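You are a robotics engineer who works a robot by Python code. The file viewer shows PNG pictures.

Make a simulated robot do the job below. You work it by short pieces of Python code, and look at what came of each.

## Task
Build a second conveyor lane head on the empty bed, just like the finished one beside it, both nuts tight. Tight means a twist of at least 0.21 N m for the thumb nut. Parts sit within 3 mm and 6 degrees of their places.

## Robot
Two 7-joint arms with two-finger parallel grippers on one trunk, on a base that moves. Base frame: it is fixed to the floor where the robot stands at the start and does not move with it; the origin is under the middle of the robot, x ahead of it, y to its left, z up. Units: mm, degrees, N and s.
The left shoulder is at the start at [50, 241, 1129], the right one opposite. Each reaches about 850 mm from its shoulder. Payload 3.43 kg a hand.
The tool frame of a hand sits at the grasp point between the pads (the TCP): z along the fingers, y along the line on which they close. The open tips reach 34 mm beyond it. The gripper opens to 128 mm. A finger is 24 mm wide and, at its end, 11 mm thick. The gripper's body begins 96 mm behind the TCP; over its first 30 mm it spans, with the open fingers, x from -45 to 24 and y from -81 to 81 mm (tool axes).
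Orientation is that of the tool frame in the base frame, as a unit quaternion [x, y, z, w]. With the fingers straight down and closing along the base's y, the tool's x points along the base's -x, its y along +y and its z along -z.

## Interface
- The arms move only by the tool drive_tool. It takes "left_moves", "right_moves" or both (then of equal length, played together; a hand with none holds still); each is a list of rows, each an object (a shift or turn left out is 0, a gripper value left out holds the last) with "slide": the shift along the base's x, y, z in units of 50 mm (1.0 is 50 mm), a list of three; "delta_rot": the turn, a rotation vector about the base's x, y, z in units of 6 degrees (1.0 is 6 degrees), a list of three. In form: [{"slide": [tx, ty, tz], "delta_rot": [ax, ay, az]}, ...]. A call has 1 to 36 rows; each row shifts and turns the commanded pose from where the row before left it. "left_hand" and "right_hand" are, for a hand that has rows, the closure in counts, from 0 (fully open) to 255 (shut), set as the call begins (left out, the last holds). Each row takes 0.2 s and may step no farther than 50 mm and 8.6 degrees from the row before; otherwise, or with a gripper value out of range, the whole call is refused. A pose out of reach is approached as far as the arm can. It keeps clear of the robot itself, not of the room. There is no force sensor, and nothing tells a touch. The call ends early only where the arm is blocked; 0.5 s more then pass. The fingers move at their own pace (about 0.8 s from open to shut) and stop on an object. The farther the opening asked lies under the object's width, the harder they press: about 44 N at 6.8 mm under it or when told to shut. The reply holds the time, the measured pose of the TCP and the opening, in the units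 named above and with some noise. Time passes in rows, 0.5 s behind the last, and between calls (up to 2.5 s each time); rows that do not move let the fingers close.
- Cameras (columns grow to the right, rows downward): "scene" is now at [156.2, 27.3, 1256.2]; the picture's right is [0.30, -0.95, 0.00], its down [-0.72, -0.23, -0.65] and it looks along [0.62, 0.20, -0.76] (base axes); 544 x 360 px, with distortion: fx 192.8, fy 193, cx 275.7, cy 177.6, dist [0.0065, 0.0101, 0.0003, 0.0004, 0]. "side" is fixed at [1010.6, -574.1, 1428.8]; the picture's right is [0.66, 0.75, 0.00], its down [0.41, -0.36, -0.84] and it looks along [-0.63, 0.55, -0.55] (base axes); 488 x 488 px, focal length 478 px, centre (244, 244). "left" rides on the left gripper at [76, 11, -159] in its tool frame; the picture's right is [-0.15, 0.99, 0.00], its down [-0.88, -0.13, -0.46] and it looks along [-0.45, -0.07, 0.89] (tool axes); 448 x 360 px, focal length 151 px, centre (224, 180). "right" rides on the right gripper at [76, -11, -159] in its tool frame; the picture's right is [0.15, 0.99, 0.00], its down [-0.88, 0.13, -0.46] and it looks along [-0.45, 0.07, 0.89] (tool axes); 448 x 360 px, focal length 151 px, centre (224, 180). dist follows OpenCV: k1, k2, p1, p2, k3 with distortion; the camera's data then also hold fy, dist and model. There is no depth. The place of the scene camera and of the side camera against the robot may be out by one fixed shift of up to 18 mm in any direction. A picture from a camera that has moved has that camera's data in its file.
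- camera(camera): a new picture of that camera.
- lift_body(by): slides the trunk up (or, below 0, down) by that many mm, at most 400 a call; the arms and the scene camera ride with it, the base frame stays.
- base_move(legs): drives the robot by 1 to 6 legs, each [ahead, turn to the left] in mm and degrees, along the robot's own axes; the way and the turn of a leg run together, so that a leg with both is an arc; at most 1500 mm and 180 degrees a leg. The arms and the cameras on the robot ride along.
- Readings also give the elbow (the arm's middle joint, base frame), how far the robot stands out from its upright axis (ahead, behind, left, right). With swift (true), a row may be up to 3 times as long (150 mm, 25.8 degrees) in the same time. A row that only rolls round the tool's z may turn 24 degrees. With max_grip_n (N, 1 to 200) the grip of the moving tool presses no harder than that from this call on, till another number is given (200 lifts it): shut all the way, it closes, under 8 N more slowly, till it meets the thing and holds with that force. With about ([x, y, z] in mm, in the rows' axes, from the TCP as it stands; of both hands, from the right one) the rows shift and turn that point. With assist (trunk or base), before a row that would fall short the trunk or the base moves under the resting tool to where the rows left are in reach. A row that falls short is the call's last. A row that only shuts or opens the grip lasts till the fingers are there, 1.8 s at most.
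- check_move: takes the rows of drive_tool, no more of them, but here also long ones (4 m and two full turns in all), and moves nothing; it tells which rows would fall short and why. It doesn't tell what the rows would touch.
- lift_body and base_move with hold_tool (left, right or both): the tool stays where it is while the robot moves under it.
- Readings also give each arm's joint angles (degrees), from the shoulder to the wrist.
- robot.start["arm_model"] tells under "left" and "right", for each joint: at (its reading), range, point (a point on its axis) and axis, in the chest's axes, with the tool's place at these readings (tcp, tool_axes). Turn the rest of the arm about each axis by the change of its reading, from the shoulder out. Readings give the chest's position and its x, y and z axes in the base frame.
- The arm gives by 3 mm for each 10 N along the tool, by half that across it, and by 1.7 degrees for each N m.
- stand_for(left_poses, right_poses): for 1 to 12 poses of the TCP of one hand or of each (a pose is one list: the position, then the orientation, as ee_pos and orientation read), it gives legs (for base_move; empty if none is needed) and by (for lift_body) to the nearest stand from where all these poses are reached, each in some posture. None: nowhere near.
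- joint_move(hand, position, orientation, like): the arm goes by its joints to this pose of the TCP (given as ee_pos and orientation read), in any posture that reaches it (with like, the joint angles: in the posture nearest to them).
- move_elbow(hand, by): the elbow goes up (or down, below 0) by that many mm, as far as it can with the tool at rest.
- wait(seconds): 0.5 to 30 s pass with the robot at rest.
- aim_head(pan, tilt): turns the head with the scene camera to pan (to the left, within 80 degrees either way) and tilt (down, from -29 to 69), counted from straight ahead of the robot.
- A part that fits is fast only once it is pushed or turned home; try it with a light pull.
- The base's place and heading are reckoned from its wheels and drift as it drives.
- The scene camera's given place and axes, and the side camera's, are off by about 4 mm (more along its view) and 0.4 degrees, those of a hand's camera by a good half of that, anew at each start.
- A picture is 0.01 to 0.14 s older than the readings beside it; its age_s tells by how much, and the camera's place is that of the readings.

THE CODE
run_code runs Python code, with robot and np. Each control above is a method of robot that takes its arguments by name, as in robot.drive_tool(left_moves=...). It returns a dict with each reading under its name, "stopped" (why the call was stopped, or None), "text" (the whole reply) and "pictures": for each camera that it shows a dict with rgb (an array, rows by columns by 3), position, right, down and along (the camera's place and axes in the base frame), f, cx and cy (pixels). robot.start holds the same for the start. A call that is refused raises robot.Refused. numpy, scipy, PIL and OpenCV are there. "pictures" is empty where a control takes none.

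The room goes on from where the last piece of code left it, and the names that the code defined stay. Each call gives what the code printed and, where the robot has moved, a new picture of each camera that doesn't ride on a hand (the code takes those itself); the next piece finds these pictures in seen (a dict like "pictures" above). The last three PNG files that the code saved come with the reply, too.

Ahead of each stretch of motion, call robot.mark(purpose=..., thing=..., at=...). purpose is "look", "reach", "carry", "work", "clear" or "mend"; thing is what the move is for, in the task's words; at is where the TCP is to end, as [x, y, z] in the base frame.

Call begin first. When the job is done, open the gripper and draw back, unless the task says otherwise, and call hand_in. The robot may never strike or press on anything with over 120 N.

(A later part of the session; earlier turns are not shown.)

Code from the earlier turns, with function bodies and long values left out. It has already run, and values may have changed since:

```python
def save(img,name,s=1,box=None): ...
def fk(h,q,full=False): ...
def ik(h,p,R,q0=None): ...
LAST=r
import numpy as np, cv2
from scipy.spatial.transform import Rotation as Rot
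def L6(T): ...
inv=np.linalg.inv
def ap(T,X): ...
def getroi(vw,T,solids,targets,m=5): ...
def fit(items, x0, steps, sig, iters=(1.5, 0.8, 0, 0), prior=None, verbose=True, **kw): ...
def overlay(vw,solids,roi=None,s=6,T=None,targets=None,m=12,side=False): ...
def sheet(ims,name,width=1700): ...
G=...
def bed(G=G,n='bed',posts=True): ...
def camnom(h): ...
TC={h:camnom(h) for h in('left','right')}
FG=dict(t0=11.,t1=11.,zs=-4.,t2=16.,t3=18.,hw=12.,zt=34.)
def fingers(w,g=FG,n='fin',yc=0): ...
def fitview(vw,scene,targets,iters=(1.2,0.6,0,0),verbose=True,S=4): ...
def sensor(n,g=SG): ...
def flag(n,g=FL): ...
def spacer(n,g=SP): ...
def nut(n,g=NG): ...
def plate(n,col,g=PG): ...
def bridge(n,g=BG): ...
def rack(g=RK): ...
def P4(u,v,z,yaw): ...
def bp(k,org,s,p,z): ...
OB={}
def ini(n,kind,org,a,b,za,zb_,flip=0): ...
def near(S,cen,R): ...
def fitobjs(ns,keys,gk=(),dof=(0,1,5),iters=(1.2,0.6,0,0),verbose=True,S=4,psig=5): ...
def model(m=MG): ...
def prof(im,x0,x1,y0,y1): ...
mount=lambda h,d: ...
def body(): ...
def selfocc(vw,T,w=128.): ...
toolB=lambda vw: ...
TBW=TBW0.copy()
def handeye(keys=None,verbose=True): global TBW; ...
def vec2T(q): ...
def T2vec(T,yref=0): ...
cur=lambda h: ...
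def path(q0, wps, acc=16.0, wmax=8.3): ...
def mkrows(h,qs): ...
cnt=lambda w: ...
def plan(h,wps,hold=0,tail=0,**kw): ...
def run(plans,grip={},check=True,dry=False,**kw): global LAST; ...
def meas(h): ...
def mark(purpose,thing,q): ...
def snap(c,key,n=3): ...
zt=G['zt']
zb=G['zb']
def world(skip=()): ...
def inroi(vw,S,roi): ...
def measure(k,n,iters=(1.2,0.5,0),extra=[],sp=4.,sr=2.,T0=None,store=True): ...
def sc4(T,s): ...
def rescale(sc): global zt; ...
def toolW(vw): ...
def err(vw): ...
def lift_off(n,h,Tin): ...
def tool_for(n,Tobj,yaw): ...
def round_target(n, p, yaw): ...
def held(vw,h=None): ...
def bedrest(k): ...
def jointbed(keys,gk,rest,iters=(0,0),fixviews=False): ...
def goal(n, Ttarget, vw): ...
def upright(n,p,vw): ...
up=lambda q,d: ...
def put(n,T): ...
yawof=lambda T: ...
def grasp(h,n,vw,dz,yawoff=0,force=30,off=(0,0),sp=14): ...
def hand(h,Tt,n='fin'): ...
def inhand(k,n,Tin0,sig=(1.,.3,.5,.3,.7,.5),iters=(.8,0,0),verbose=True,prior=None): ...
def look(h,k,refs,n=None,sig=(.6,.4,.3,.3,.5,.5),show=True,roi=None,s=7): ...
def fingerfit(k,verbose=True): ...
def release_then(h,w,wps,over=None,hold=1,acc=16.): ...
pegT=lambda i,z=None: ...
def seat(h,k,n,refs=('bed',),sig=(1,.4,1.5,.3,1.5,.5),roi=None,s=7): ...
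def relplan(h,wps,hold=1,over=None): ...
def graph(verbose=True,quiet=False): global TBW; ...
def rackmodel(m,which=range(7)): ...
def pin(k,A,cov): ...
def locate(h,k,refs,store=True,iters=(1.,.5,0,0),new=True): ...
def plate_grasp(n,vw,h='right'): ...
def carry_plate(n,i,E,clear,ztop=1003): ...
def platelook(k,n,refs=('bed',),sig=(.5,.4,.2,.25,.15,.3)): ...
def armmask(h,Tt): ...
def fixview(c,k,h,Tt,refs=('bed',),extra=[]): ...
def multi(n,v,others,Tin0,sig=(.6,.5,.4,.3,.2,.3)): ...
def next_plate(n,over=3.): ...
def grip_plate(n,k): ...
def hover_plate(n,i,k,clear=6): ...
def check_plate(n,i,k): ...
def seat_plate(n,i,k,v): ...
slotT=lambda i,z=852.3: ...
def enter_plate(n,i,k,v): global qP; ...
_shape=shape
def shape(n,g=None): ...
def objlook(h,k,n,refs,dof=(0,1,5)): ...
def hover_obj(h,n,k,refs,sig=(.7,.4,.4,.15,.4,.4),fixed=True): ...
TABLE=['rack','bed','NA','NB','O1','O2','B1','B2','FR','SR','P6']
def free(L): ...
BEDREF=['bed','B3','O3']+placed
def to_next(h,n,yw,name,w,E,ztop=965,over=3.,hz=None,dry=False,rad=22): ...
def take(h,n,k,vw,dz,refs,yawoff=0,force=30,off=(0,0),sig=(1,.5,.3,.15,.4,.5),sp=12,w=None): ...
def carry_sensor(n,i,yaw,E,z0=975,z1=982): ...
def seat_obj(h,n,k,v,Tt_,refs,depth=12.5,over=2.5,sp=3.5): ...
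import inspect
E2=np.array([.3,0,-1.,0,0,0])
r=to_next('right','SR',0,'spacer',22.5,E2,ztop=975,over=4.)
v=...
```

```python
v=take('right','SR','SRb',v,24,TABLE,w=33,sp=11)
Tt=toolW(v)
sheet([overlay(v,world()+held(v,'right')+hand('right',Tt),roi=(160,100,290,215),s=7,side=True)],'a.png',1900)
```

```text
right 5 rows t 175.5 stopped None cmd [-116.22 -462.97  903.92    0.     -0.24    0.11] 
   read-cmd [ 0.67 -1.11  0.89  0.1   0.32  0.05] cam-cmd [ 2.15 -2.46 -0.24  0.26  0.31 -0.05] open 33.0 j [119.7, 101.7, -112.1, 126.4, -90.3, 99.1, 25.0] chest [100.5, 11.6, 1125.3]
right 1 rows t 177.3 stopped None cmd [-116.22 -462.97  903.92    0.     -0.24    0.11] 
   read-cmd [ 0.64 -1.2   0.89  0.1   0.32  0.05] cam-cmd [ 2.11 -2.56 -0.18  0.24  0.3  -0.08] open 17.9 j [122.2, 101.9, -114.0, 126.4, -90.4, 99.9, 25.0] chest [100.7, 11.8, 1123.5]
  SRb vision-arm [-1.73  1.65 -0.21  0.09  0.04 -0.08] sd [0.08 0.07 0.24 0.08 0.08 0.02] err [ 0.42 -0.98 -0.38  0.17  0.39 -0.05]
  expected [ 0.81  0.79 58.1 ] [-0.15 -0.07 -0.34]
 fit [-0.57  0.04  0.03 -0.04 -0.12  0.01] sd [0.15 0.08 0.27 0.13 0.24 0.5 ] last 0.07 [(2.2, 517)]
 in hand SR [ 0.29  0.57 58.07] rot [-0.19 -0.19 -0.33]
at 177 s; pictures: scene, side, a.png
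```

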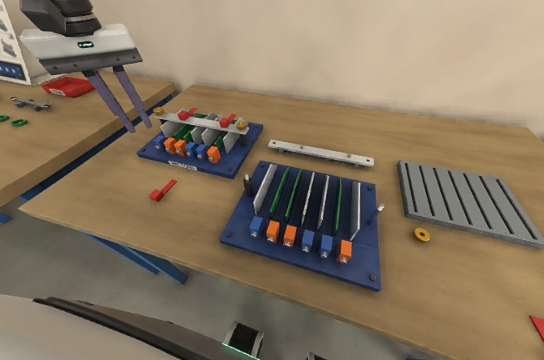

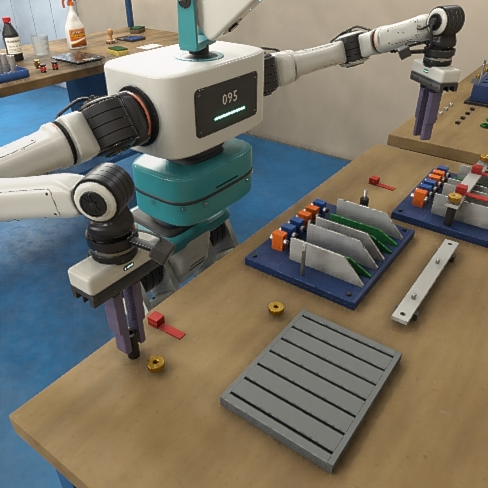

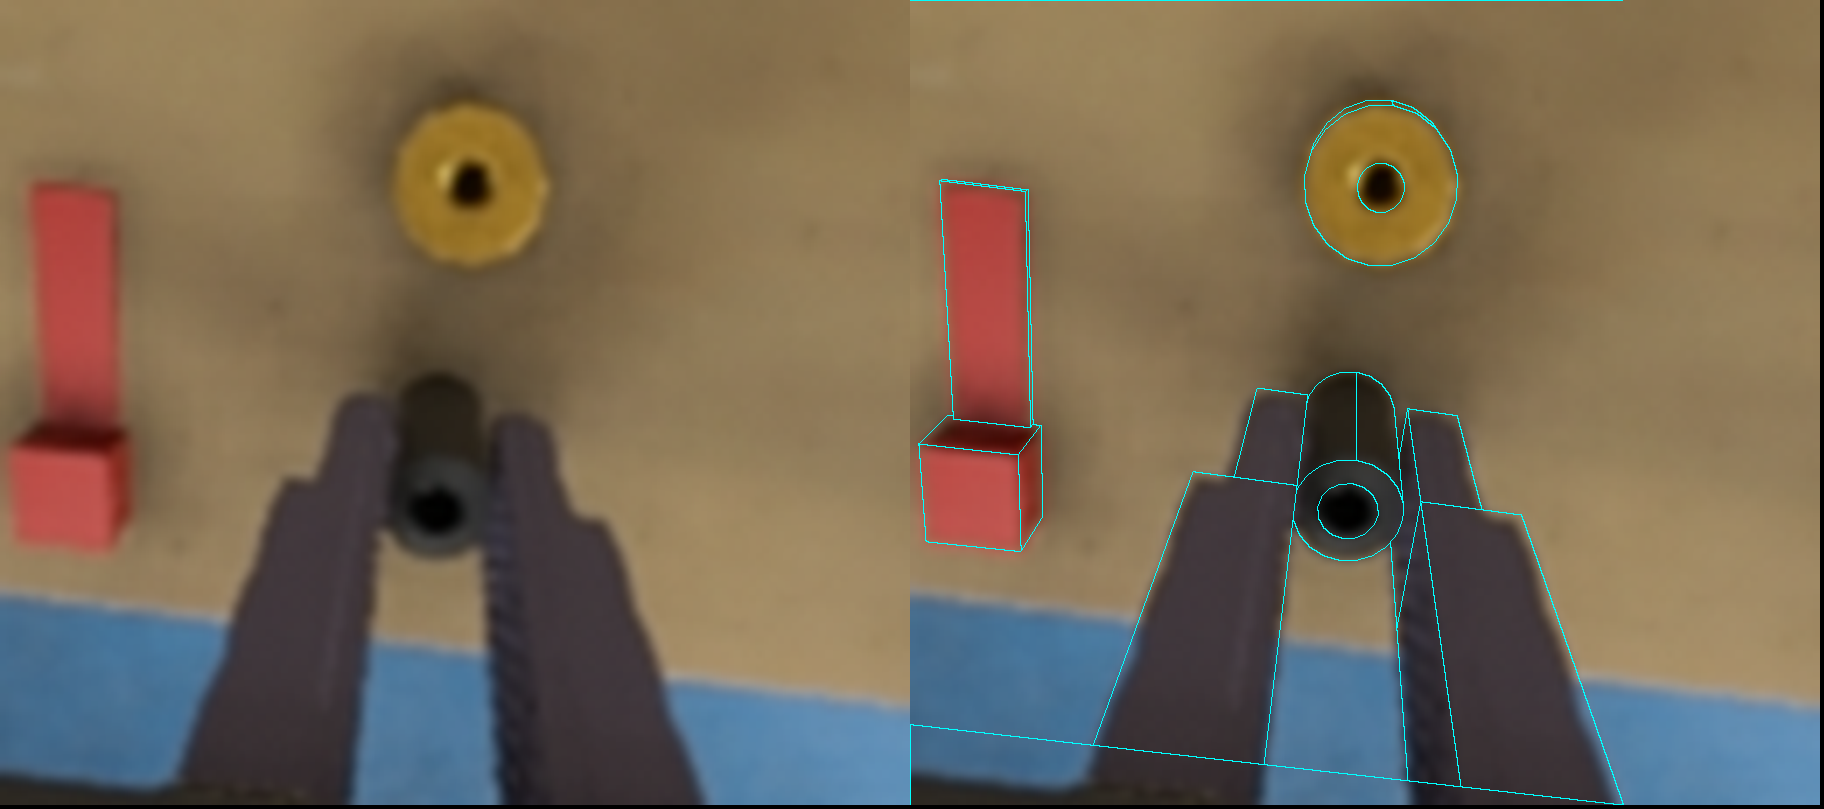

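```python
TABLE.remove('SR')
PR=np.array([G['qu'],-G['qv']]); PL=np.array([G['qu'],G['qv']]); ZTIP=zb+G['qh']
Tin=OB['SR']['Tin']; c=cur('right')
q=round_target('SR',[PR[0],PR[1],863],0); q[4:]=0; print(q)
E=np.array([1.3,-.3,0,0,0,0])
mark('carry','spacer',q)
hv=up(q-E,ZTIP+6.5-863)
mid=hv.copy(); mid[:2]=hv[:2]+(c[:2]-hv[:2])*.3; mid[2]+=14
r=run({'right':plan('right',[(np.r_[c[:2],965,c[3],0,0],30,35),(mid,46,40),(up(hv,16),36,12),(hv,12)])})
if r is not None: v=hover_obj('right','SR','SR',BEDREF)
```

```text
[   4.77 -136.67  921.08    0.      0.      0.  ]
right 13 rows t 180.4 stopped None cmd [   3.47 -136.37 1000.88    0.      0.      0.  ] 
   read-cmd [-0.55 -1.2  -1.36  0.1   0.08  0.16] cam-cmd [ 2.34 -0.7   0.11  0.18  0.08  0.06] open 17.9 j [119.5, 31.4, -103.7, 106.5, -65.3, 85.4, 70.2] chest [100.7, 11.4, 1124.5]
  SRc vision-arm [-0.45 -0.48 -0.2   0.09  0.04 -0.04] sd [0.07 0.03 0.05 0.01 0.02 0.01] err [ 1.92 -1.25 -0.09  0.14  0.18  0.1 ]
 fit [-0.22 -0.13 -0.07  0.11 -0.01 -0.07] sd [0.08 0.05 0.12 0.11 0.19 0.39] last 0.13 [(2.0, 517), (3.8, 458), (4.5, 306)]
  multi: in hand [ 0.07  0.66 58.14] [-0.08 -0.2  -0.4 ] at [   5.36 -138.1   942.65    0.1    -0.09   -0.26]
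at 180 s; pictures: scene, side, a.png
```

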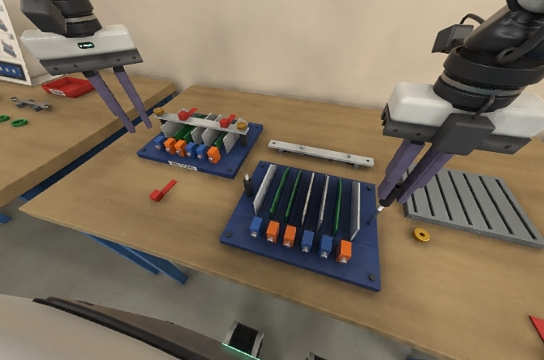

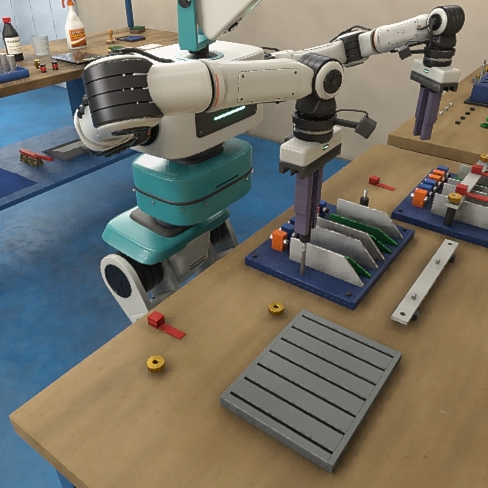

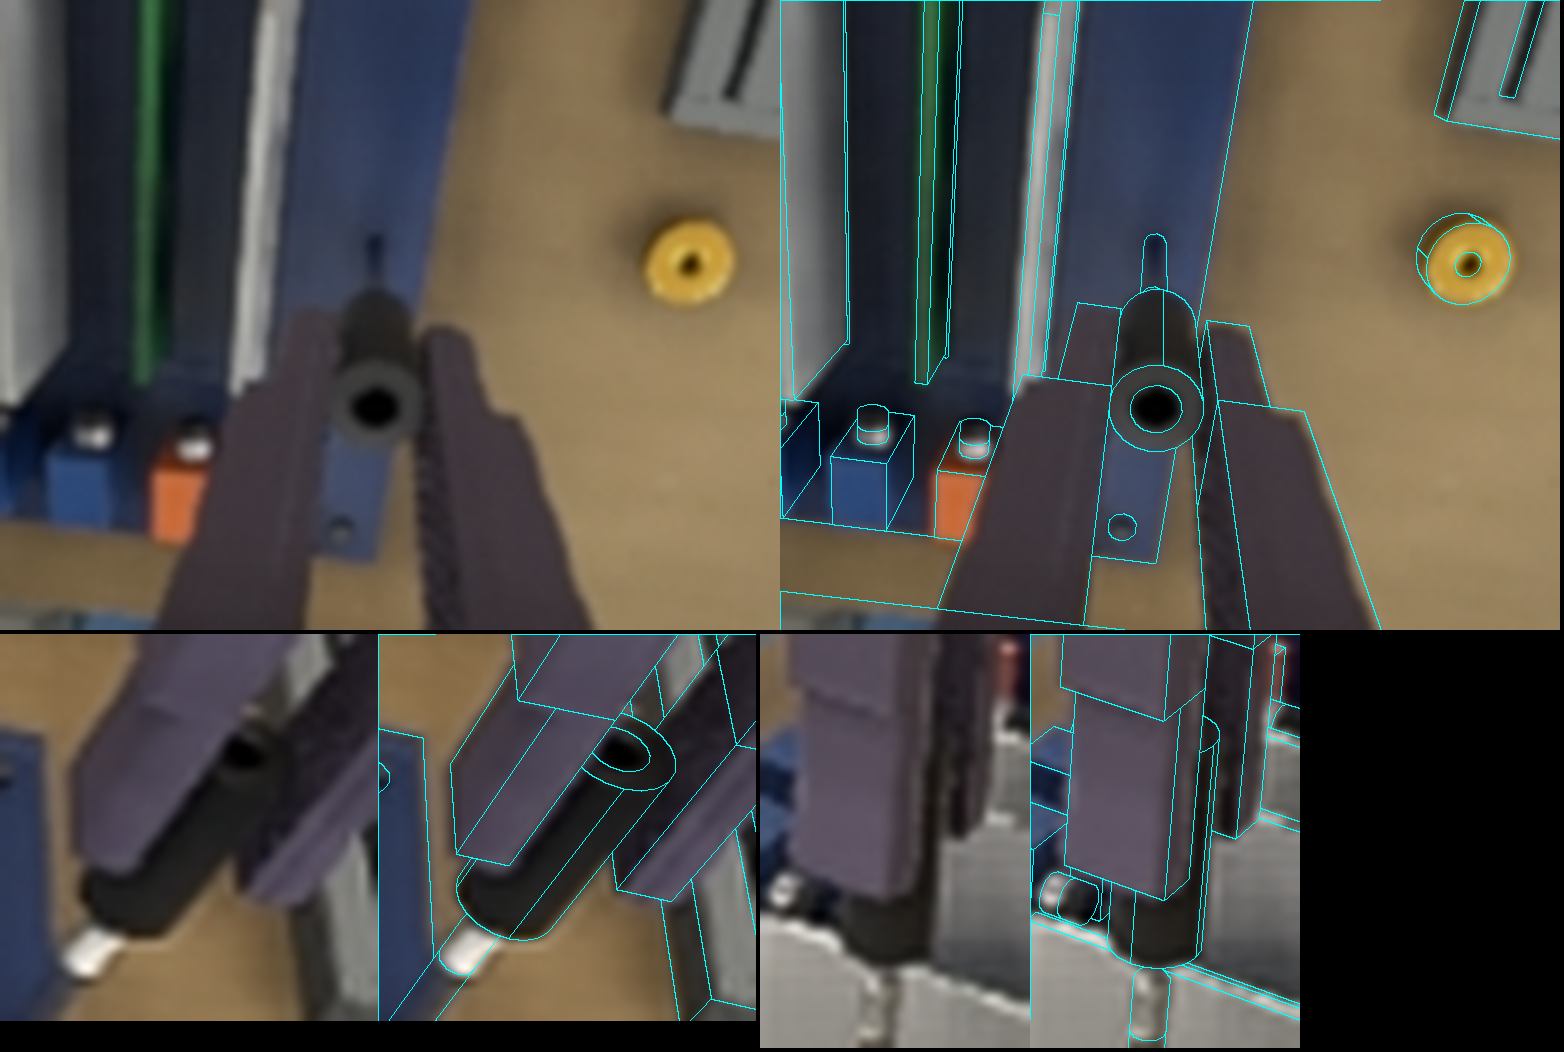

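```python
Tt_=upright('SR',[PR[0],PR[1],863.3],v); q=goal('SR',Tt_,v); c=cur('right'); q[4:]=c[4:]; print(q-c); h0=c[2]-q[2]
r=run({'right':plan('right',[(up(q,h0-2),3,1),(up(q,h0-17),4)])})
v2=locate('right','SRe',BEDREF,store=False); Tin=inhand('SRe','SR',OB['SR']['Tin'],sig=(.7,.3,2,.2,.6,.4))
print(L6(toolW(v2)@Tin))
s_=snap('side','SRed'); S=world()+held(v2,'right')+hand('right',toolW(v2))
sheet([overlay(v2,S,roi=(160,105,290,210),s=6,side=True),overlay(s_,S,targets=('SR_',),s=9,side=True,m=8)],'a.png',1900)
```

```text
[ -0.4    1.15 -79.35  -0.     0.     0.  ]
right 5 rows t 181.6 stopped None cmd [   3.07 -135.21  983.88    0.     -0.     -0.  ] 
   read-cmd [ 1.71 -0.44 -0.76  0.1   0.08  0.16] cam-cmd [ 2.22 -1.48  0.38  0.16  0.11  0.12] open 17.9 j [117.9, 31.3, -104.6, 107.4, -67.1, 83.7, 70.9] chest [100.7, 11.5, 1124.5]
  SRe vision-arm [0.34 0.37 0.09 0.12 0.02 0.06] sd [0.06 0.02 0.04 0.01 0.02 0.01] err [ 2.57 -1.2   0.47  0.22  0.23  0.14]
 fit [-0.71 -0.11 -1.55  0.08  0.16 -0.02] sd [0.27 0.08 0.6  0.15 0.31 0.4 ] last 0.1 [(2.0, 511)]
 in hand SR [-0.7   0.73 59.69] rot [-0.   -0.03 -0.42]
[   4.8  -136.91  924.65    0.23    0.1    -0.21]
at 182 s; pictures: scene, side, a.png
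```

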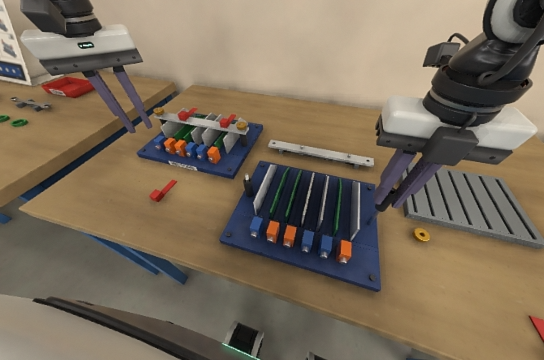

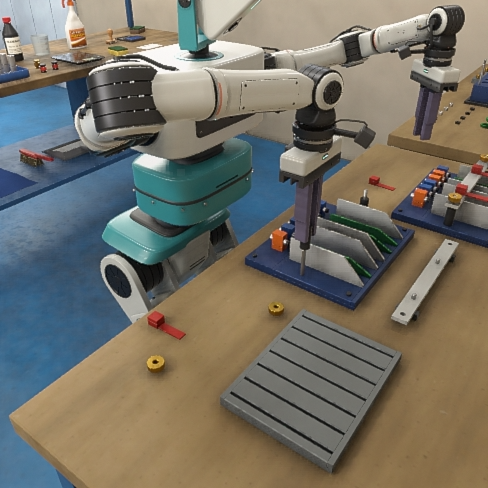

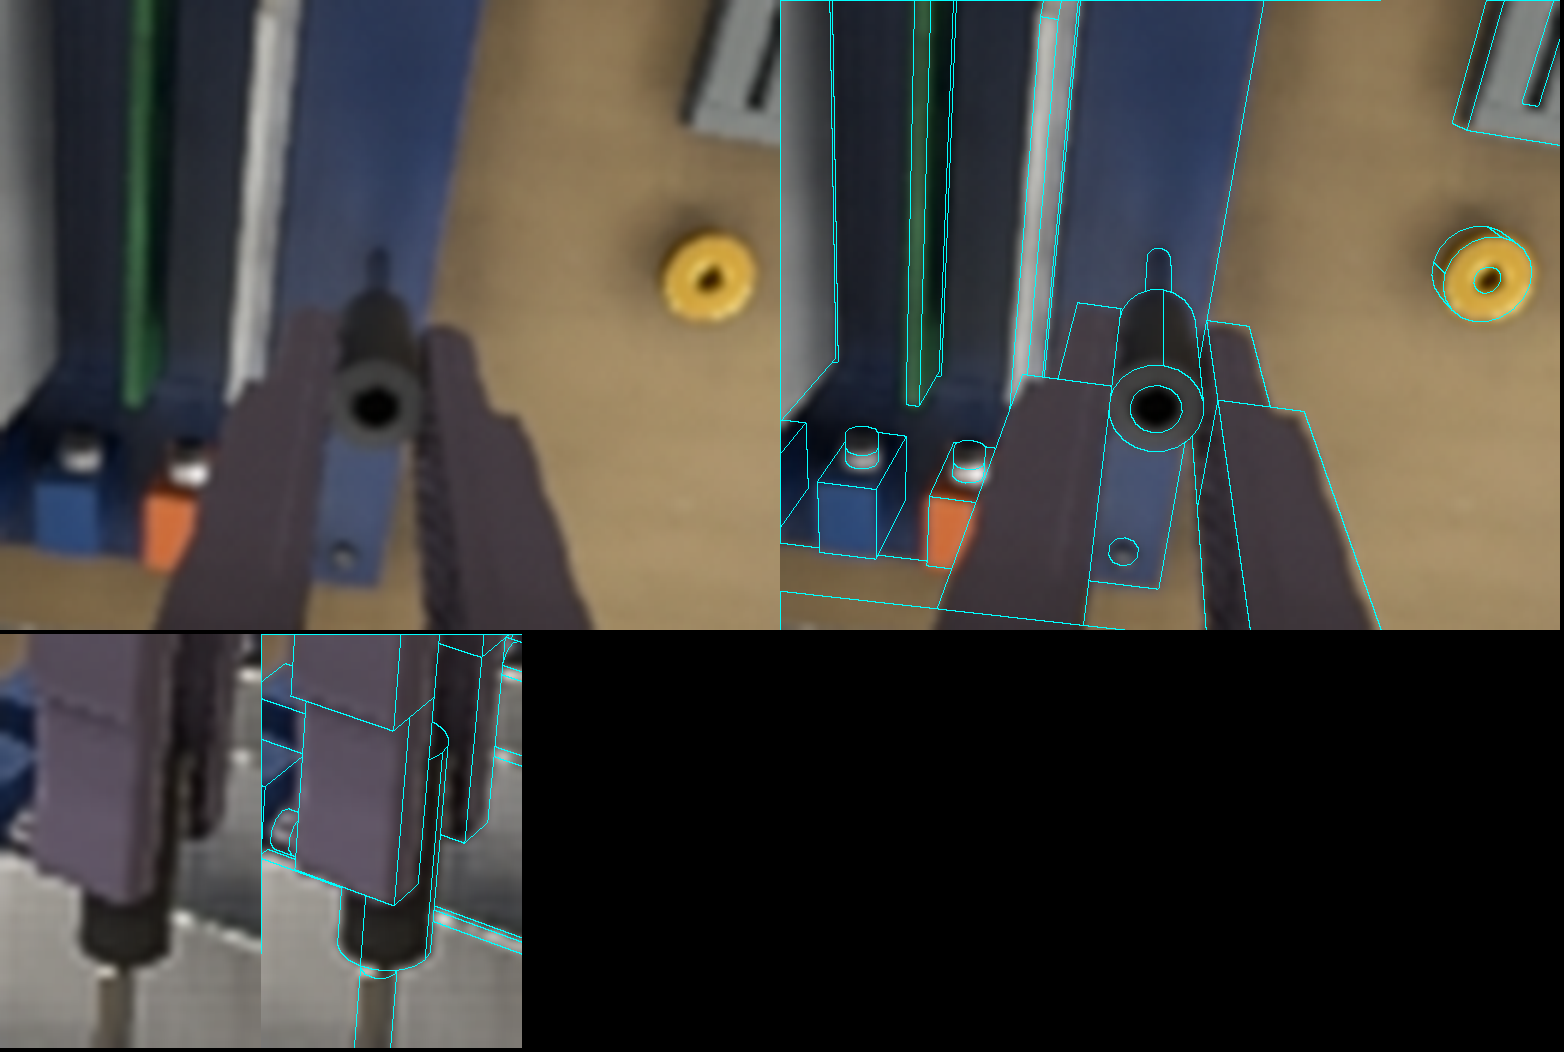

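```python
q2=q.copy(); q2[:2]+=[-.4,0]; q2[2]-=.5
r=run({'right':plan('right',[(up(q2,6),14,1),(up(q2,-1.5),4)])})
v=locate('right','SRf',BEDREF,store=False); Tt=toolW(v); print(L6(Tt@OB['SR']['Tin']))
s_=snap('side','SRfd'); S=world()+held(v,'right')+hand('right',Tt)
sheet([overlay(v,S,roi=(160,105,290,210),s=6,side=True),overlay(s_,S,targets=('SR_',),s=9,side=True,m=8)],'a.png',1900)
```

```text
right 7 rows t 183.3 stopped None cmd [   2.67 -135.21  919.53    0.     -0.     -0.  ] 
   read-cmd [ 0.8  -2.77  1.79  0.1   0.07  0.05] cam-cmd [ 2.04 -0.63  2.62  0.17  0.14 -0.04] open 17.9 j [111.9, 31.1, -108.6, 110.2, -74.5, 77.4, 73.4] chest [100.3, 11.4, 1124.6]
  SRf vision-arm [-0.17 -0.39 -0.06 -0.07  0.07 -0.08] sd [0.03 0.02 0.05 0.01 0.02 0.01] err [ 1.92 -0.96  2.56  0.09  0.07  0.03]
[   4.64 -136.76  863.95   -0.     -0.17   -0.31]
at 183 s; pictures: scene, side, a.png
```

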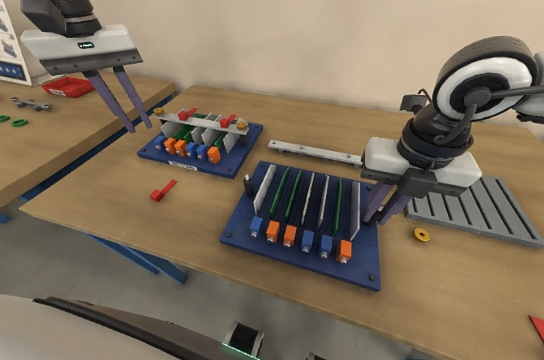

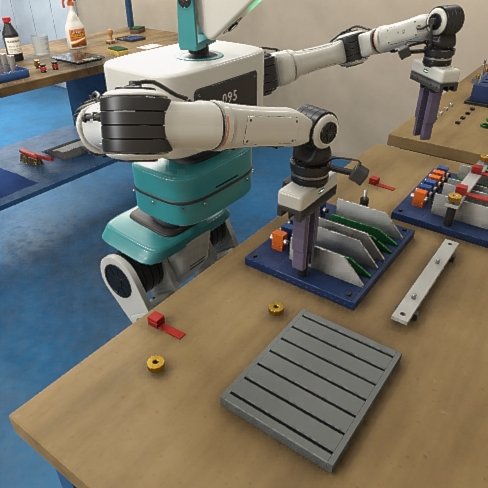

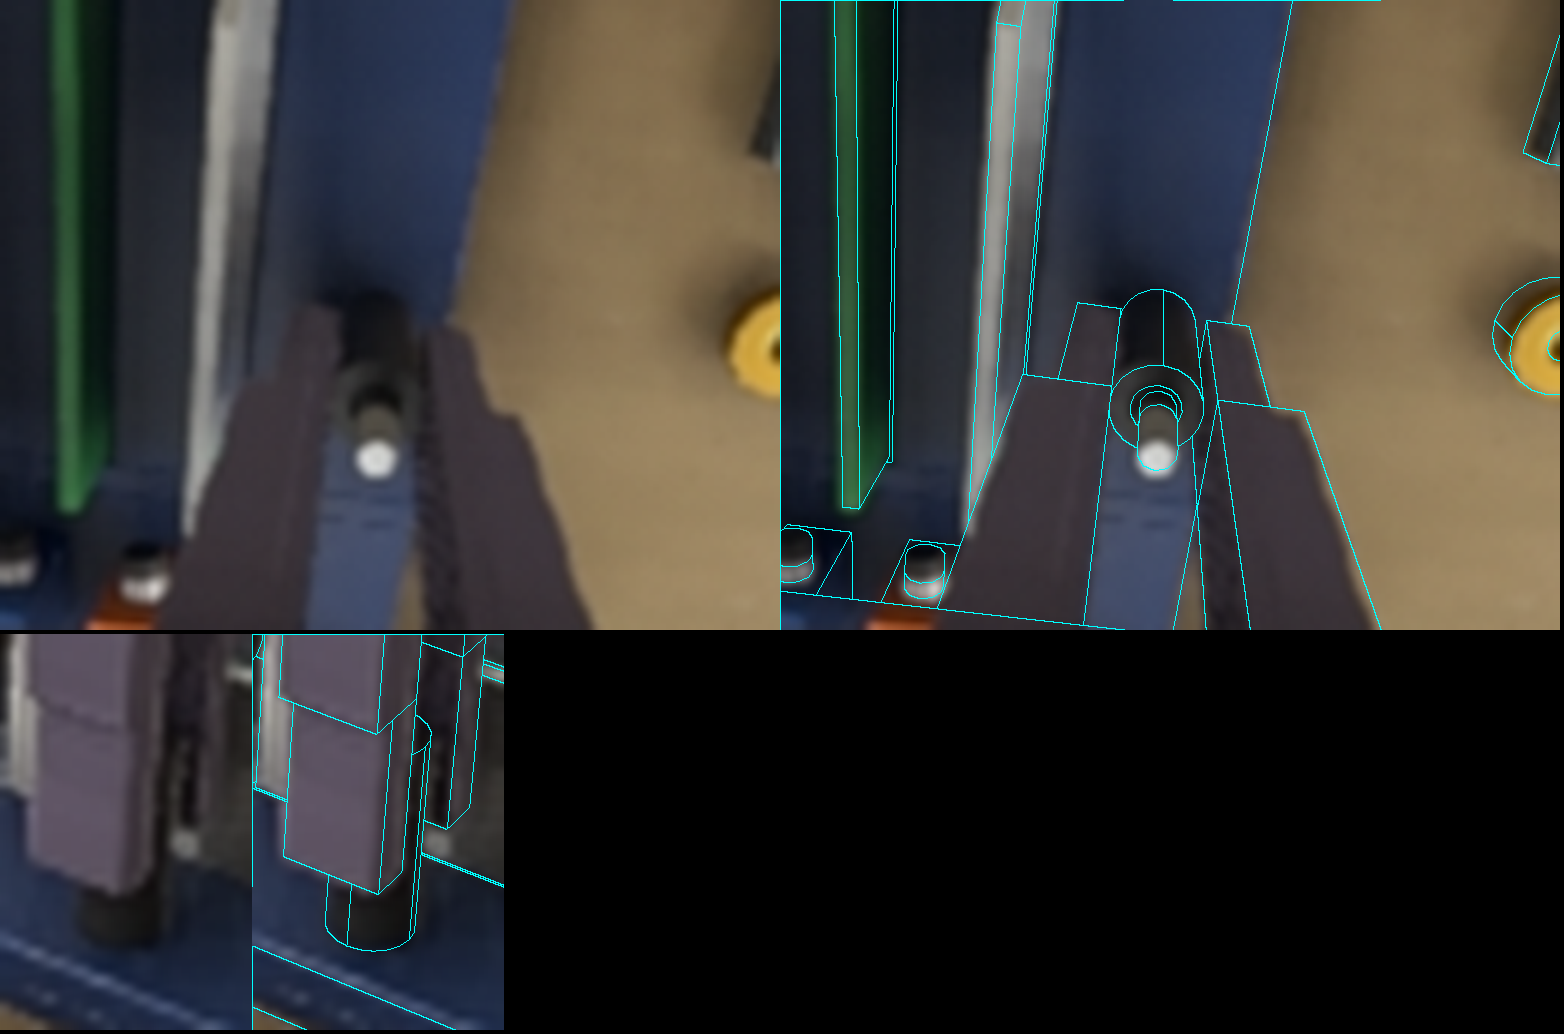

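```python
print(LAST['left_joint angles'],LAST['right_joint angles'],cur('left'))
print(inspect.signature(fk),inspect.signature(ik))
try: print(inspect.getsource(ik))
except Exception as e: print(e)
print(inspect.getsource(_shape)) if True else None
print(robot.start['arm_model']['left'])
```

```text
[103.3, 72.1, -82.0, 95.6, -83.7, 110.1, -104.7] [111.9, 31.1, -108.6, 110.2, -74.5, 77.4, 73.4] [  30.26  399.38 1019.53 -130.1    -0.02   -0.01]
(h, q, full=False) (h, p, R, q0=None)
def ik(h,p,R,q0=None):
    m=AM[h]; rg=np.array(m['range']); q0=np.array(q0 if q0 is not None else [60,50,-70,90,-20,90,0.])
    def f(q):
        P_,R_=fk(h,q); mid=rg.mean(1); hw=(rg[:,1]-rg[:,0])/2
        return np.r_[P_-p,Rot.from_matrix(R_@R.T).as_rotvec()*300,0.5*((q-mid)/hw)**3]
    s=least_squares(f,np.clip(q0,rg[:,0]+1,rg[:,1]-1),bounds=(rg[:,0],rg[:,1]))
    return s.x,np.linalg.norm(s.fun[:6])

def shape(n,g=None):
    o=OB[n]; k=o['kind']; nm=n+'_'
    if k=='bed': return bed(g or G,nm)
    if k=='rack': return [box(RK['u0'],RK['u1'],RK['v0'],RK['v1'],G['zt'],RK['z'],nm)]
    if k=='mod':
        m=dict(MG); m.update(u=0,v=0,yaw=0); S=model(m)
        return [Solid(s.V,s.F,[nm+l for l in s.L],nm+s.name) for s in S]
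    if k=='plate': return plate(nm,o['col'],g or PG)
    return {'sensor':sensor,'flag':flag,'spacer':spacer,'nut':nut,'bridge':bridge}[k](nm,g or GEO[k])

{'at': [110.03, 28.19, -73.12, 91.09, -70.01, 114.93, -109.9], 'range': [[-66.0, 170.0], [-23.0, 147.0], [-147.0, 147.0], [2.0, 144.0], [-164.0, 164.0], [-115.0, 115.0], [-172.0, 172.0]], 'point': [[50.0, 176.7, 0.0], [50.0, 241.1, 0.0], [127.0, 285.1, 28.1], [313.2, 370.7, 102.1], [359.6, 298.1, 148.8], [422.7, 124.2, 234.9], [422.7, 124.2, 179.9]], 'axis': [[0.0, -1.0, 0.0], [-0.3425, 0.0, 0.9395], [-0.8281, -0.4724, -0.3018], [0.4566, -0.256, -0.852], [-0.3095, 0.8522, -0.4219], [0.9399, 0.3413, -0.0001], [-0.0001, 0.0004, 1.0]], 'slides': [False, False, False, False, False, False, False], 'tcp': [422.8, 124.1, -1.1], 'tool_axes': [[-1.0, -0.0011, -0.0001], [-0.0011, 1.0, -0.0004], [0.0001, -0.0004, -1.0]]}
at 183 s; pictures: none, as the robot has not moved
```

```python
def chk(h,qs):
    rows,_=mkrows(h,qs); return robot.check_move(**{h+'_moves':rows})['text']
def lin(q0,Qs,step=80):
    out=[]; a=np.array(q0,float)
    for b in Qs:
        b=np.r_[b,0,0][:6].astype(float); n=max(int(np.ceil(max(np.linalg.norm((b-a)[:3])/step,abs(b[3]-a[3])/40))),1)
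        out+=[a+(b-a)*k/n for k in range(1,n+1)]; a=b
    return out
for yw in (-90,90):
  for vg in (0,10,20):
    qs=lin(cur('left'),[[204.7,vg,1000,yw],[204.7,vg,888,yw],[204.7,vg,985,yw],[4.9,vg,985,yw],[4.9,vg,941,yw]])
    print(yw,vg,len(qs),chk('left',qs)[:400])
    Tt=vec2T(np.array([4.9,vg,975,yw,0,0])); Tc=Tt@TC['left']
    for p in ([4.9,-137,950],[4.9,-152,950],[4.9,137,950],[4.9,152,950]):
        c_=ap(inv(Tc),np.array(p,float)); print('    ',p,np.round(151*c_[:2]/c_[2]+[224,180],1))
```

```text
-90 0 14 left hand would fall short: row 13, 14 (row 13: the arm would meet the other arm; short by 14.0 mm and 0.0 degrees; another posture of the arm reaches the last pose; with assist the robot looks for a place from which the rows are in reach)
     [4.9, -137, 950] [204.2  30.3]
     [4.9, -152, 950] [200.7   7.3]
     [4.9, 137, 950] [236.5 240.4]
     [4.9, 152, 950] [237.4 246.3]
-90 10 14 every row is in reach
     [4.9, -137, 950] [201.9  15.2]
     [4.9, -152, 950] [198.1  -9.4]
     [4.9, 137, 950] [235.9 236.3]
     [4.9, 152, 950] [236.8 242.4]
-90 20 14 every row is in reach
     [4.9, -137, 950] [199.4  -0.9]
     [4.9, -152, 950] [195.3 -27.4]
     [4.9, 137, 950] [235.2 232. ]
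     [4.9, 152, 950] [236.2 238.4]
90 0 14 every row is in reach
     [4.9, -137, 950] [236.5 240.4]
     [4.9, -152, 950] [237.4 246.3]
     [4.9, 137, 950] [204.2  30.3]
     [4.9, 152, 950] [200.7   7.3]
90 10 14 every row is in reach
     [4.9, -137, 950] [237.1 244.4]
     [4.9, -152, 950] [238.  250.1]
     [4.9, 137, 950] [206.4  44.4]
     [4.9, 152, 950] [203.1  22.9]
90 20 14 every row is in reach
     [4.9, -137, 950] [237.7 248.2]
     [4.9, -152, 950] [238.6 253.7]
     [4.9, 137, 950] [208.4  57.6]
     [4.9, 152, 950] [205.3  37.5]
at 183 s; pictures: scene, side
```

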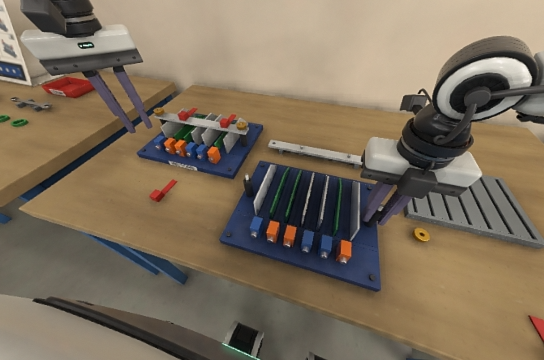

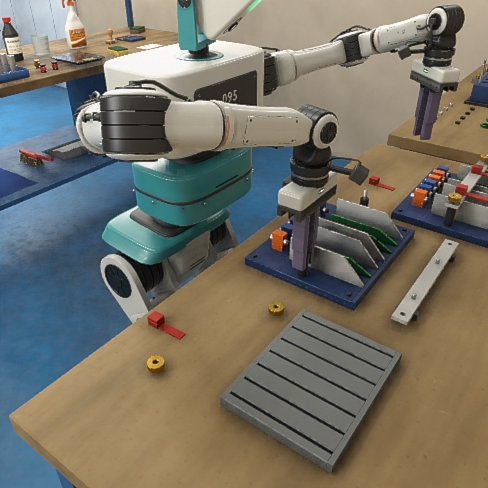

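```python
put('SR',P4(4.75,-136.9,863.8,0))
EL=np.array([.5,2.7,0,0,0,0]); ER=np.array([-1.,0,-1,0,0,0])
VG=18.
cl=cur('left'); cr=cur('right')
ql=np.array([204.7,VG,866+13+34,90,0,0])-EL
pl=plan('left',[(np.r_[ql[0]-8,ql[1]+25,1000,78,0,0],40,40),(ql,22)])
pn=OB['NA']['T'][:3,3]; qr=np.array([pn[0],pn[1],zt+14+12+34,190,0,0])-ER
pr=relplan('right',[(np.r_[cr[:2],987,cr[3:]],25,10),(np.r_[qr[0],qr[1]+20,987,90,0,0],40,40),(qr,20)],over=2.3)
print(len(pl),len(pr))
for a in pr[::2]: print(a)
run({'left':pl,'right':pr},dry=True)
```

```text
31 29
[   2.67 -135.21  921.83    0.     -0.     -0.  ]
[   2.67 -135.21  929.77    0.     -0.     -0.  ]
[   2.67 -135.21  977.01    0.     -0.     -0.  ]
[   4.57 -149.54  987.     14.79   -0.     -0.  ]
[   6.69 -165.56  987.     31.33   -0.     -0.  ]
[   8.81 -181.59  987.     47.87   -0.     -0.  ]
[  10.93 -197.61  987.     64.41   -0.     -0.  ]
[  13.01 -213.43  986.79   80.94   -0.     -0.  ]
[  14.13 -223.47  980.53   97.48   -0.     -0.  ]
[  14.21 -227.2   967.65  114.02    0.      0.  ]
[  14.21 -230.51  954.32  130.55    0.      0.  ]
[  14.21 -233.82  941.    147.09    0.      0.  ]
[  14.21 -237.13  927.67  163.63    0.      0.  ]
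[  14.21 -240.43  914.34  180.16    0.      0.  ]
[  14.21 -242.4   906.42  190.      0.      0.  ]
31 rows: every row is in reach
at 183 s; pictures: scene, side
```

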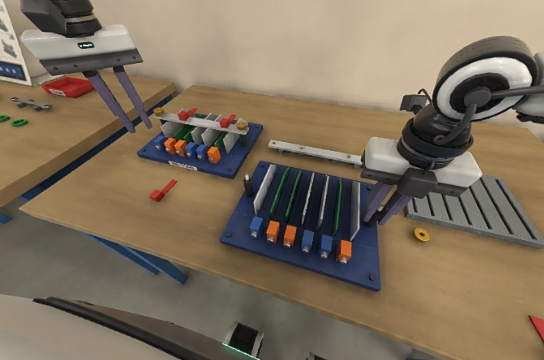

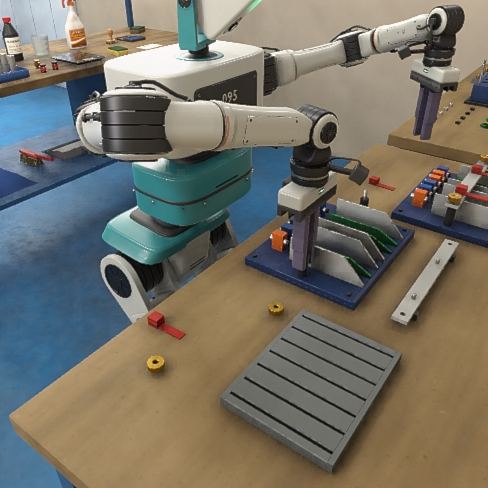

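```python
mark('reach','bridge',up(ql,-22))
r=run({'left':pl,'right':pr},grip={'left':46,'right':32})
BEDREF.append('SR'); 
if 'SL' not in BEDREF: BEDREF.append('SL')
vl=locate('left','BRa',BEDREF+['mod'],store=False)
T0BR=OB['BR']['T'].copy()
fitobjs(['BR'],['BRa'],dof=(0,1,5),iters=(.8,0,0),psig=2)
sheet([overlay(vl,world()+hand('left',toolW(vl)),roi=(130,20,330,260),s=4,side=True)],'a.png',1900)
```

```text
left 31 rows t 189.9 stopped None cmd [204.2  15.3 913.   90.    0.    0. ] 
   read-cmd [-0.81 -0.17 -2.72  0.04  0.33 -0.23] cam-cmd [-0.33 -0.56 -2.53  0.01  0.22 -0.25] open 45.9 j [94.4, 0.4, -94.8, 40.6, -83.9, 90.2, 130.8] chest [100.7, 11.4, 1124.7]
right 31 rows t 189.9 stopped None cmd [  14.21 -242.4   906.42  190.      0.      0.  ] 
   read-cmd [-0.31 -0.76 -1.33 -0.02 -0.16  0.18] cam-cmd [ 0.86 -1.92 -0.92  0.02 -0.06  0.13] open 31.9 j [100.2, 50.7, -98.4, 113.1, -84.3, 87.0, -129.0] chest [100.7, 11.4, 1124.7]
  BRa vision-arm [-0.22  0.77 -0.42  0.19  0.08 -0.09] sd [0.04 0.04 0.08 0.02 0.02 0.01] err [-0.5   0.06 -2.95 -0.08  0.41 -0.18]
BR [205.24   0.15 859.21   0.     0.    -0.07] moved [ 0.52 -0.11 -0.11] sd [0.05 0.06 0.03]
at 190 s; pictures: scene, side, a.png
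```

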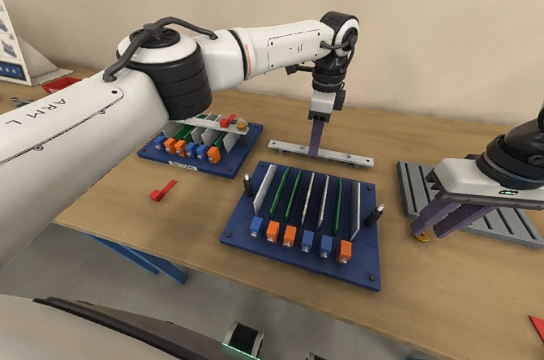

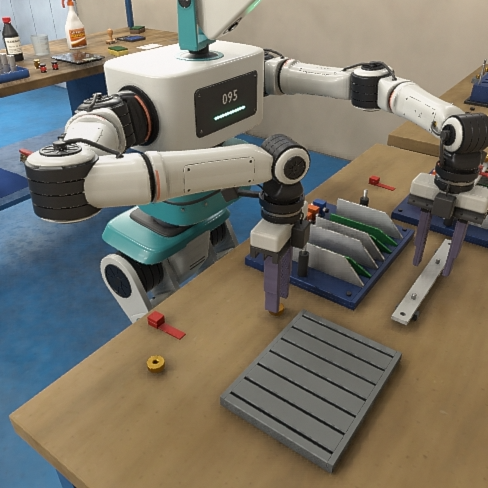

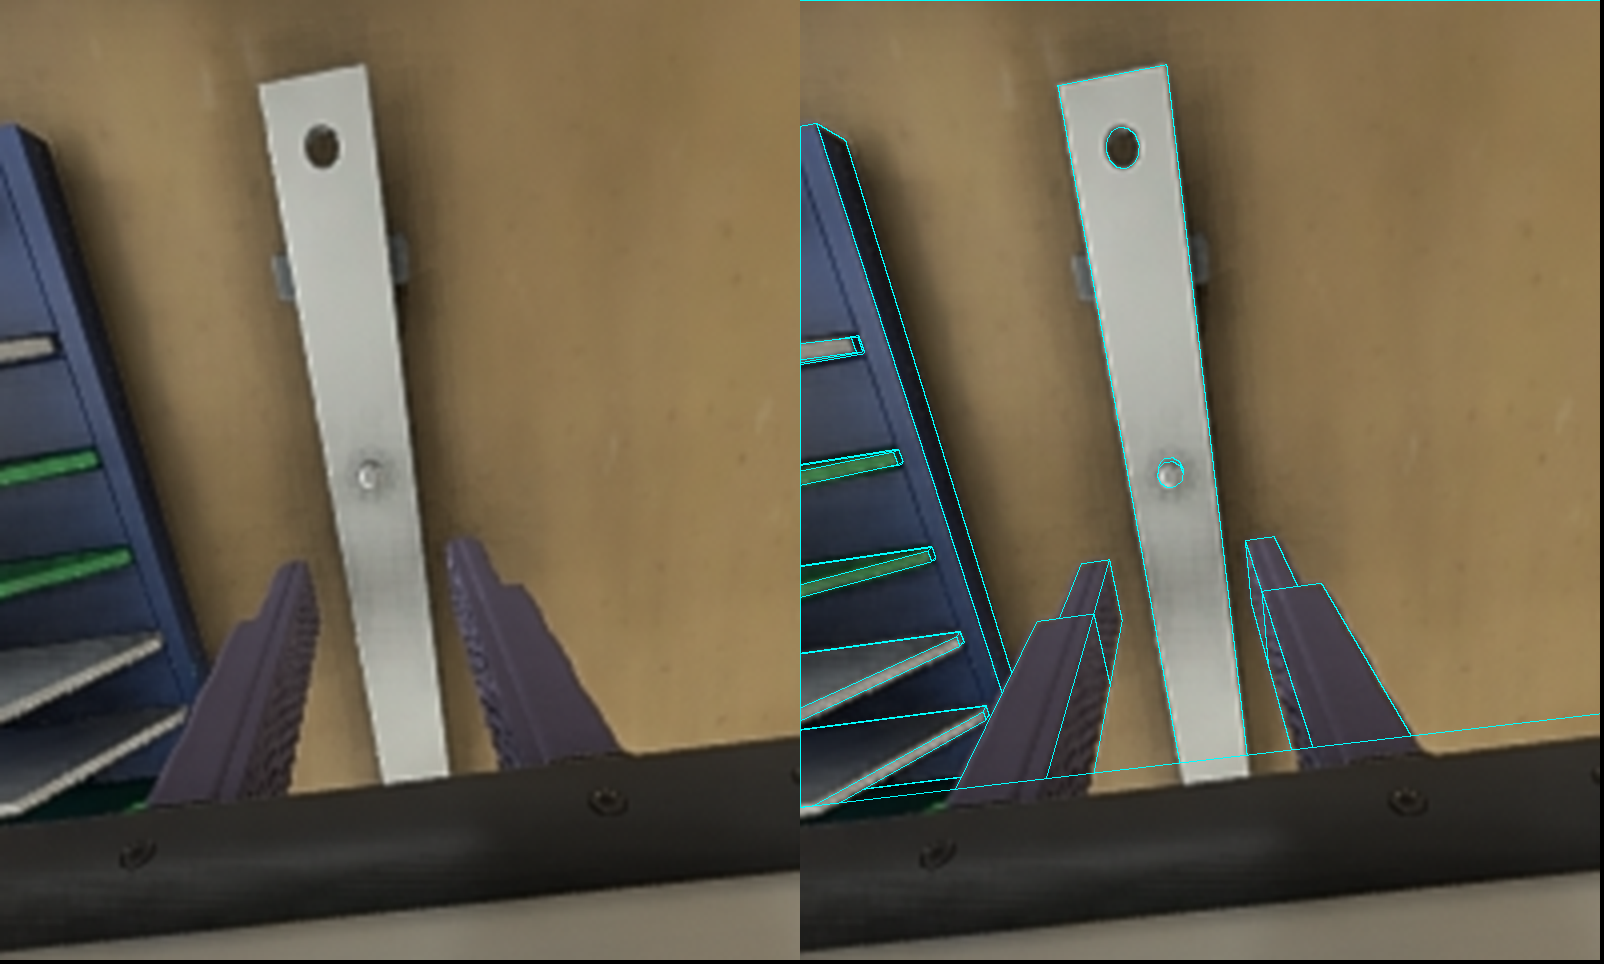

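```python
vr=locate('right','NAa',BEDREF+['rack','NB','FR'],store=False); fitobjs(['NA'],['NAa'],dof=(0,1),iters=(.8,0,0),psig=2)
sheet([overlay(vr,world()+hand('right',toolW(vr)),roi=(90,70,300,225),s=5,side=True)],'a.png',1900)
save(vr.img if hasattr(vr,'img') else vr.rgb,'b.png',14,(195,130,255,185))
print(vars(vr).keys())
```

```text
NAa vision-arm [-0.86 -0.04 -0.86  0.24  0.29  0.13] sd [0.02 0.02 0.02 0.01 0.01 0.01] err [ 0.23 -2.15 -1.78  0.15  0.18  0.42]
NA [  13.37 -242.61  845.4    -0.     -0.     -0.  ] moved [ 0.16 -0.21] sd [0.14 0.14]
Traceback (most recent call last):
  File "code95", line 3, in <module>
    save(vr.img if hasattr(vr,'img') else vr.rgb,'b.png',14,(195,130,255,185))
                                          ^^^^^^
AttributeError: 'View' object has no attribute 'rgb'
at 190 s; pictures: none, as the robot has not moved
```

```python
print(vars(vr).keys())
sheet([overlay(vr,world()+hand('right',toolW(vr)),roi=(190,70,400,225),s=4.5 if False else 4,side=True),overlay(vr,[],roi=(200,135,255,185),s=14,side=False)],'a.png',1900)
```

```text
dict_keys(['v', 'name', 'f', 'fy', 'cx', 'cy', 'im', 'Tb', 'T', 'w', 'T0'])
at 190 s; pictures: a.png
```

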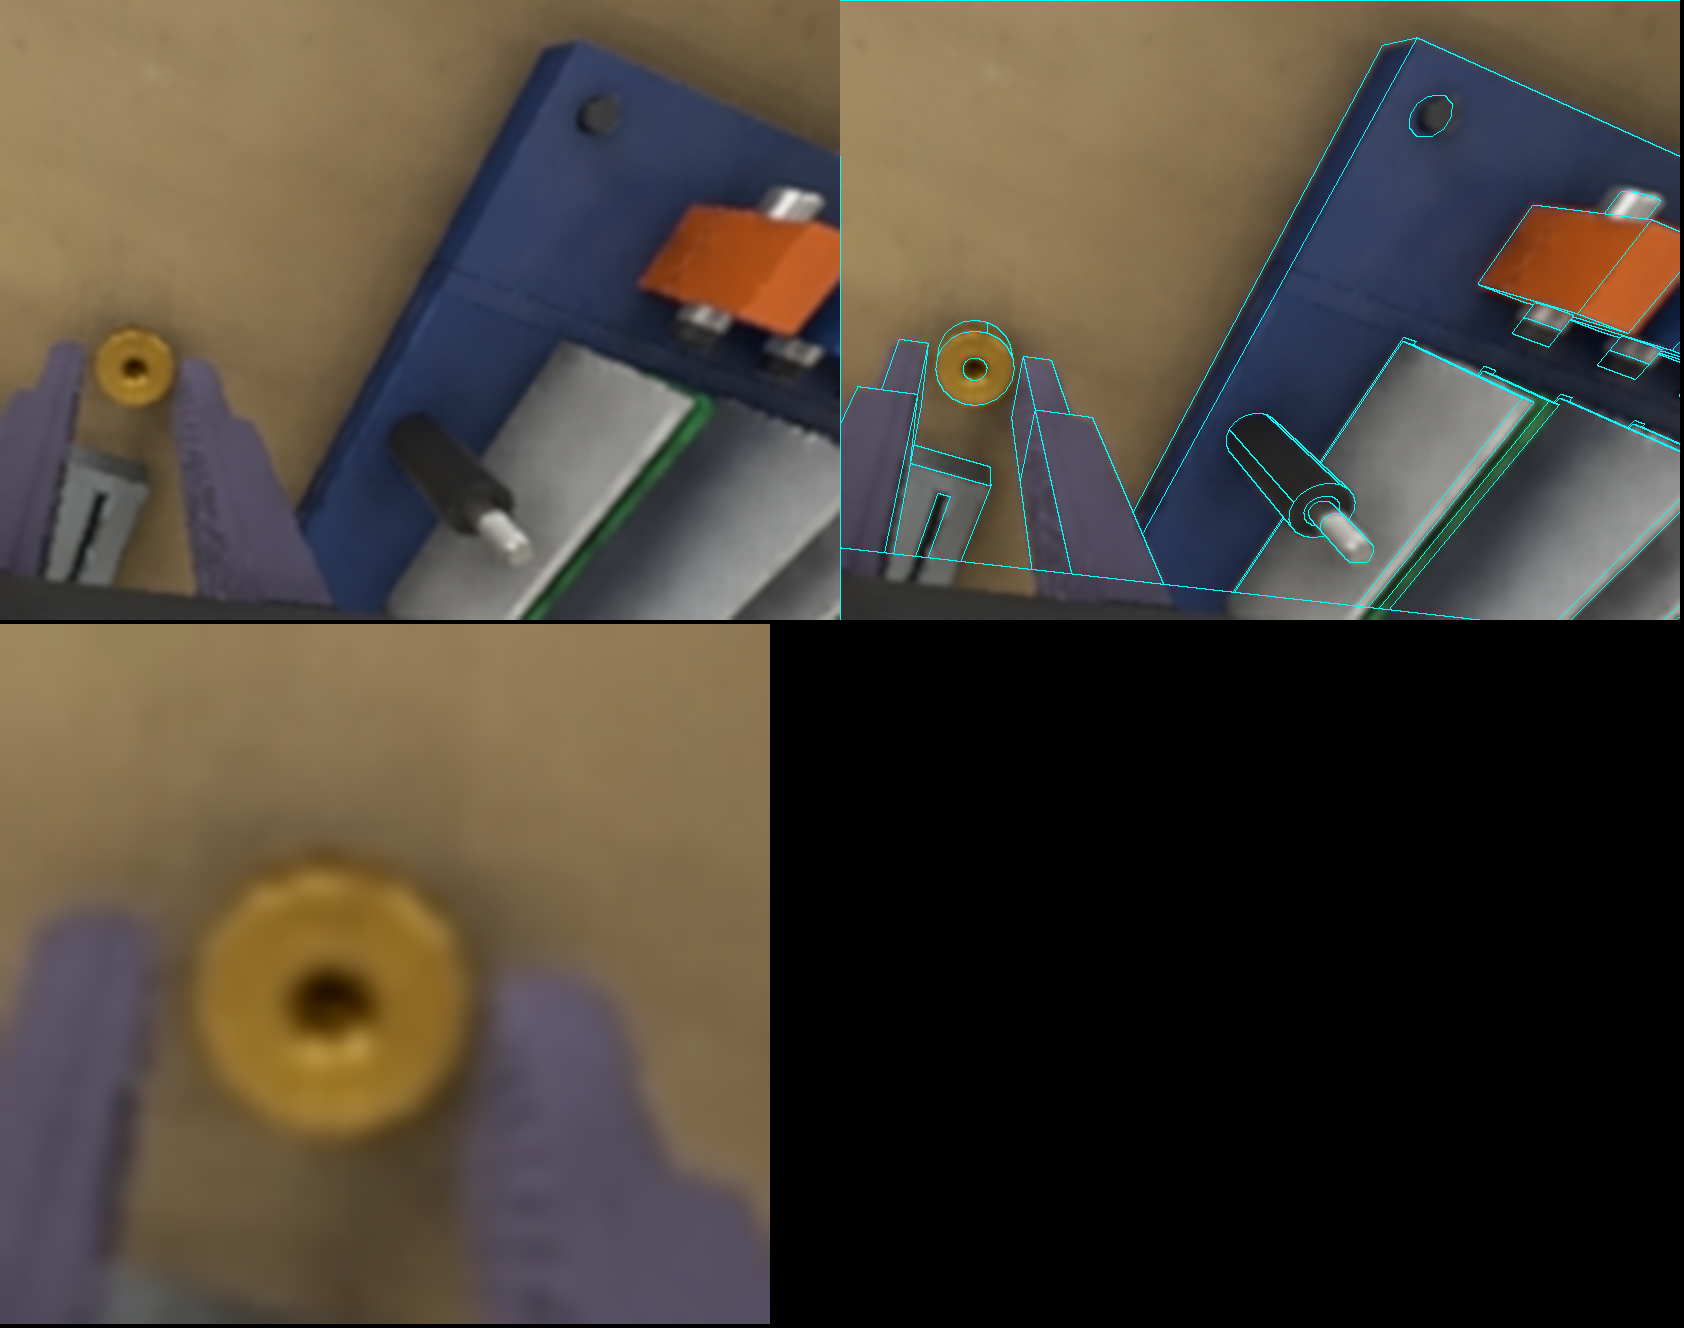

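```python
T=OB['BR']['T']; yw=yawof(T)+90; p=ap(T,[0,VG,0]); tgt=np.array([p[0],p[1],T[2,3]-4.5+34,yw,0,0]); E_=err(vl); print(tgt,E_)
r=run({'left':plan('left',[(tgt-E_,10)])})
v1=locate('left','BRb0',BEDREF+['mod'],store=False); print(T2vec(toolW(v1),90)-tgt)
```

```text
[205.26  18.15 888.71  89.93   0.     0.  ] [-0.5   0.06 -2.95 -0.08  0.41 -0.18]
left 3 rows t 190.9 stopped None cmd [205.76  18.08 891.66  90.01  -0.41   0.18] 
   read-cmd [ 0.22 -0.49 -2.19  0.04 -0.14 -0.22] cam-cmd [ 0.55 -0.24 -1.05 -0.05 -0.04 -0.12] open 45.9 j [92.3, 0.6, -95.1, 39.6, -84.3, 88.2, 129.6] chest [100.7, 11.5, 1124.7]
  BRb0 vision-arm [ 0.21  0.57 -1.89  0.16  0.21 -0.09] sd [0.05 0.04 0.08 0.02 0.02 0.01] err [ 0.92  0.21 -2.94 -0.15  0.12  0.09]
[ 1.42  0.15  0.02 -0.07 -0.29  0.26]
at 191 s; pictures: scene, side
```

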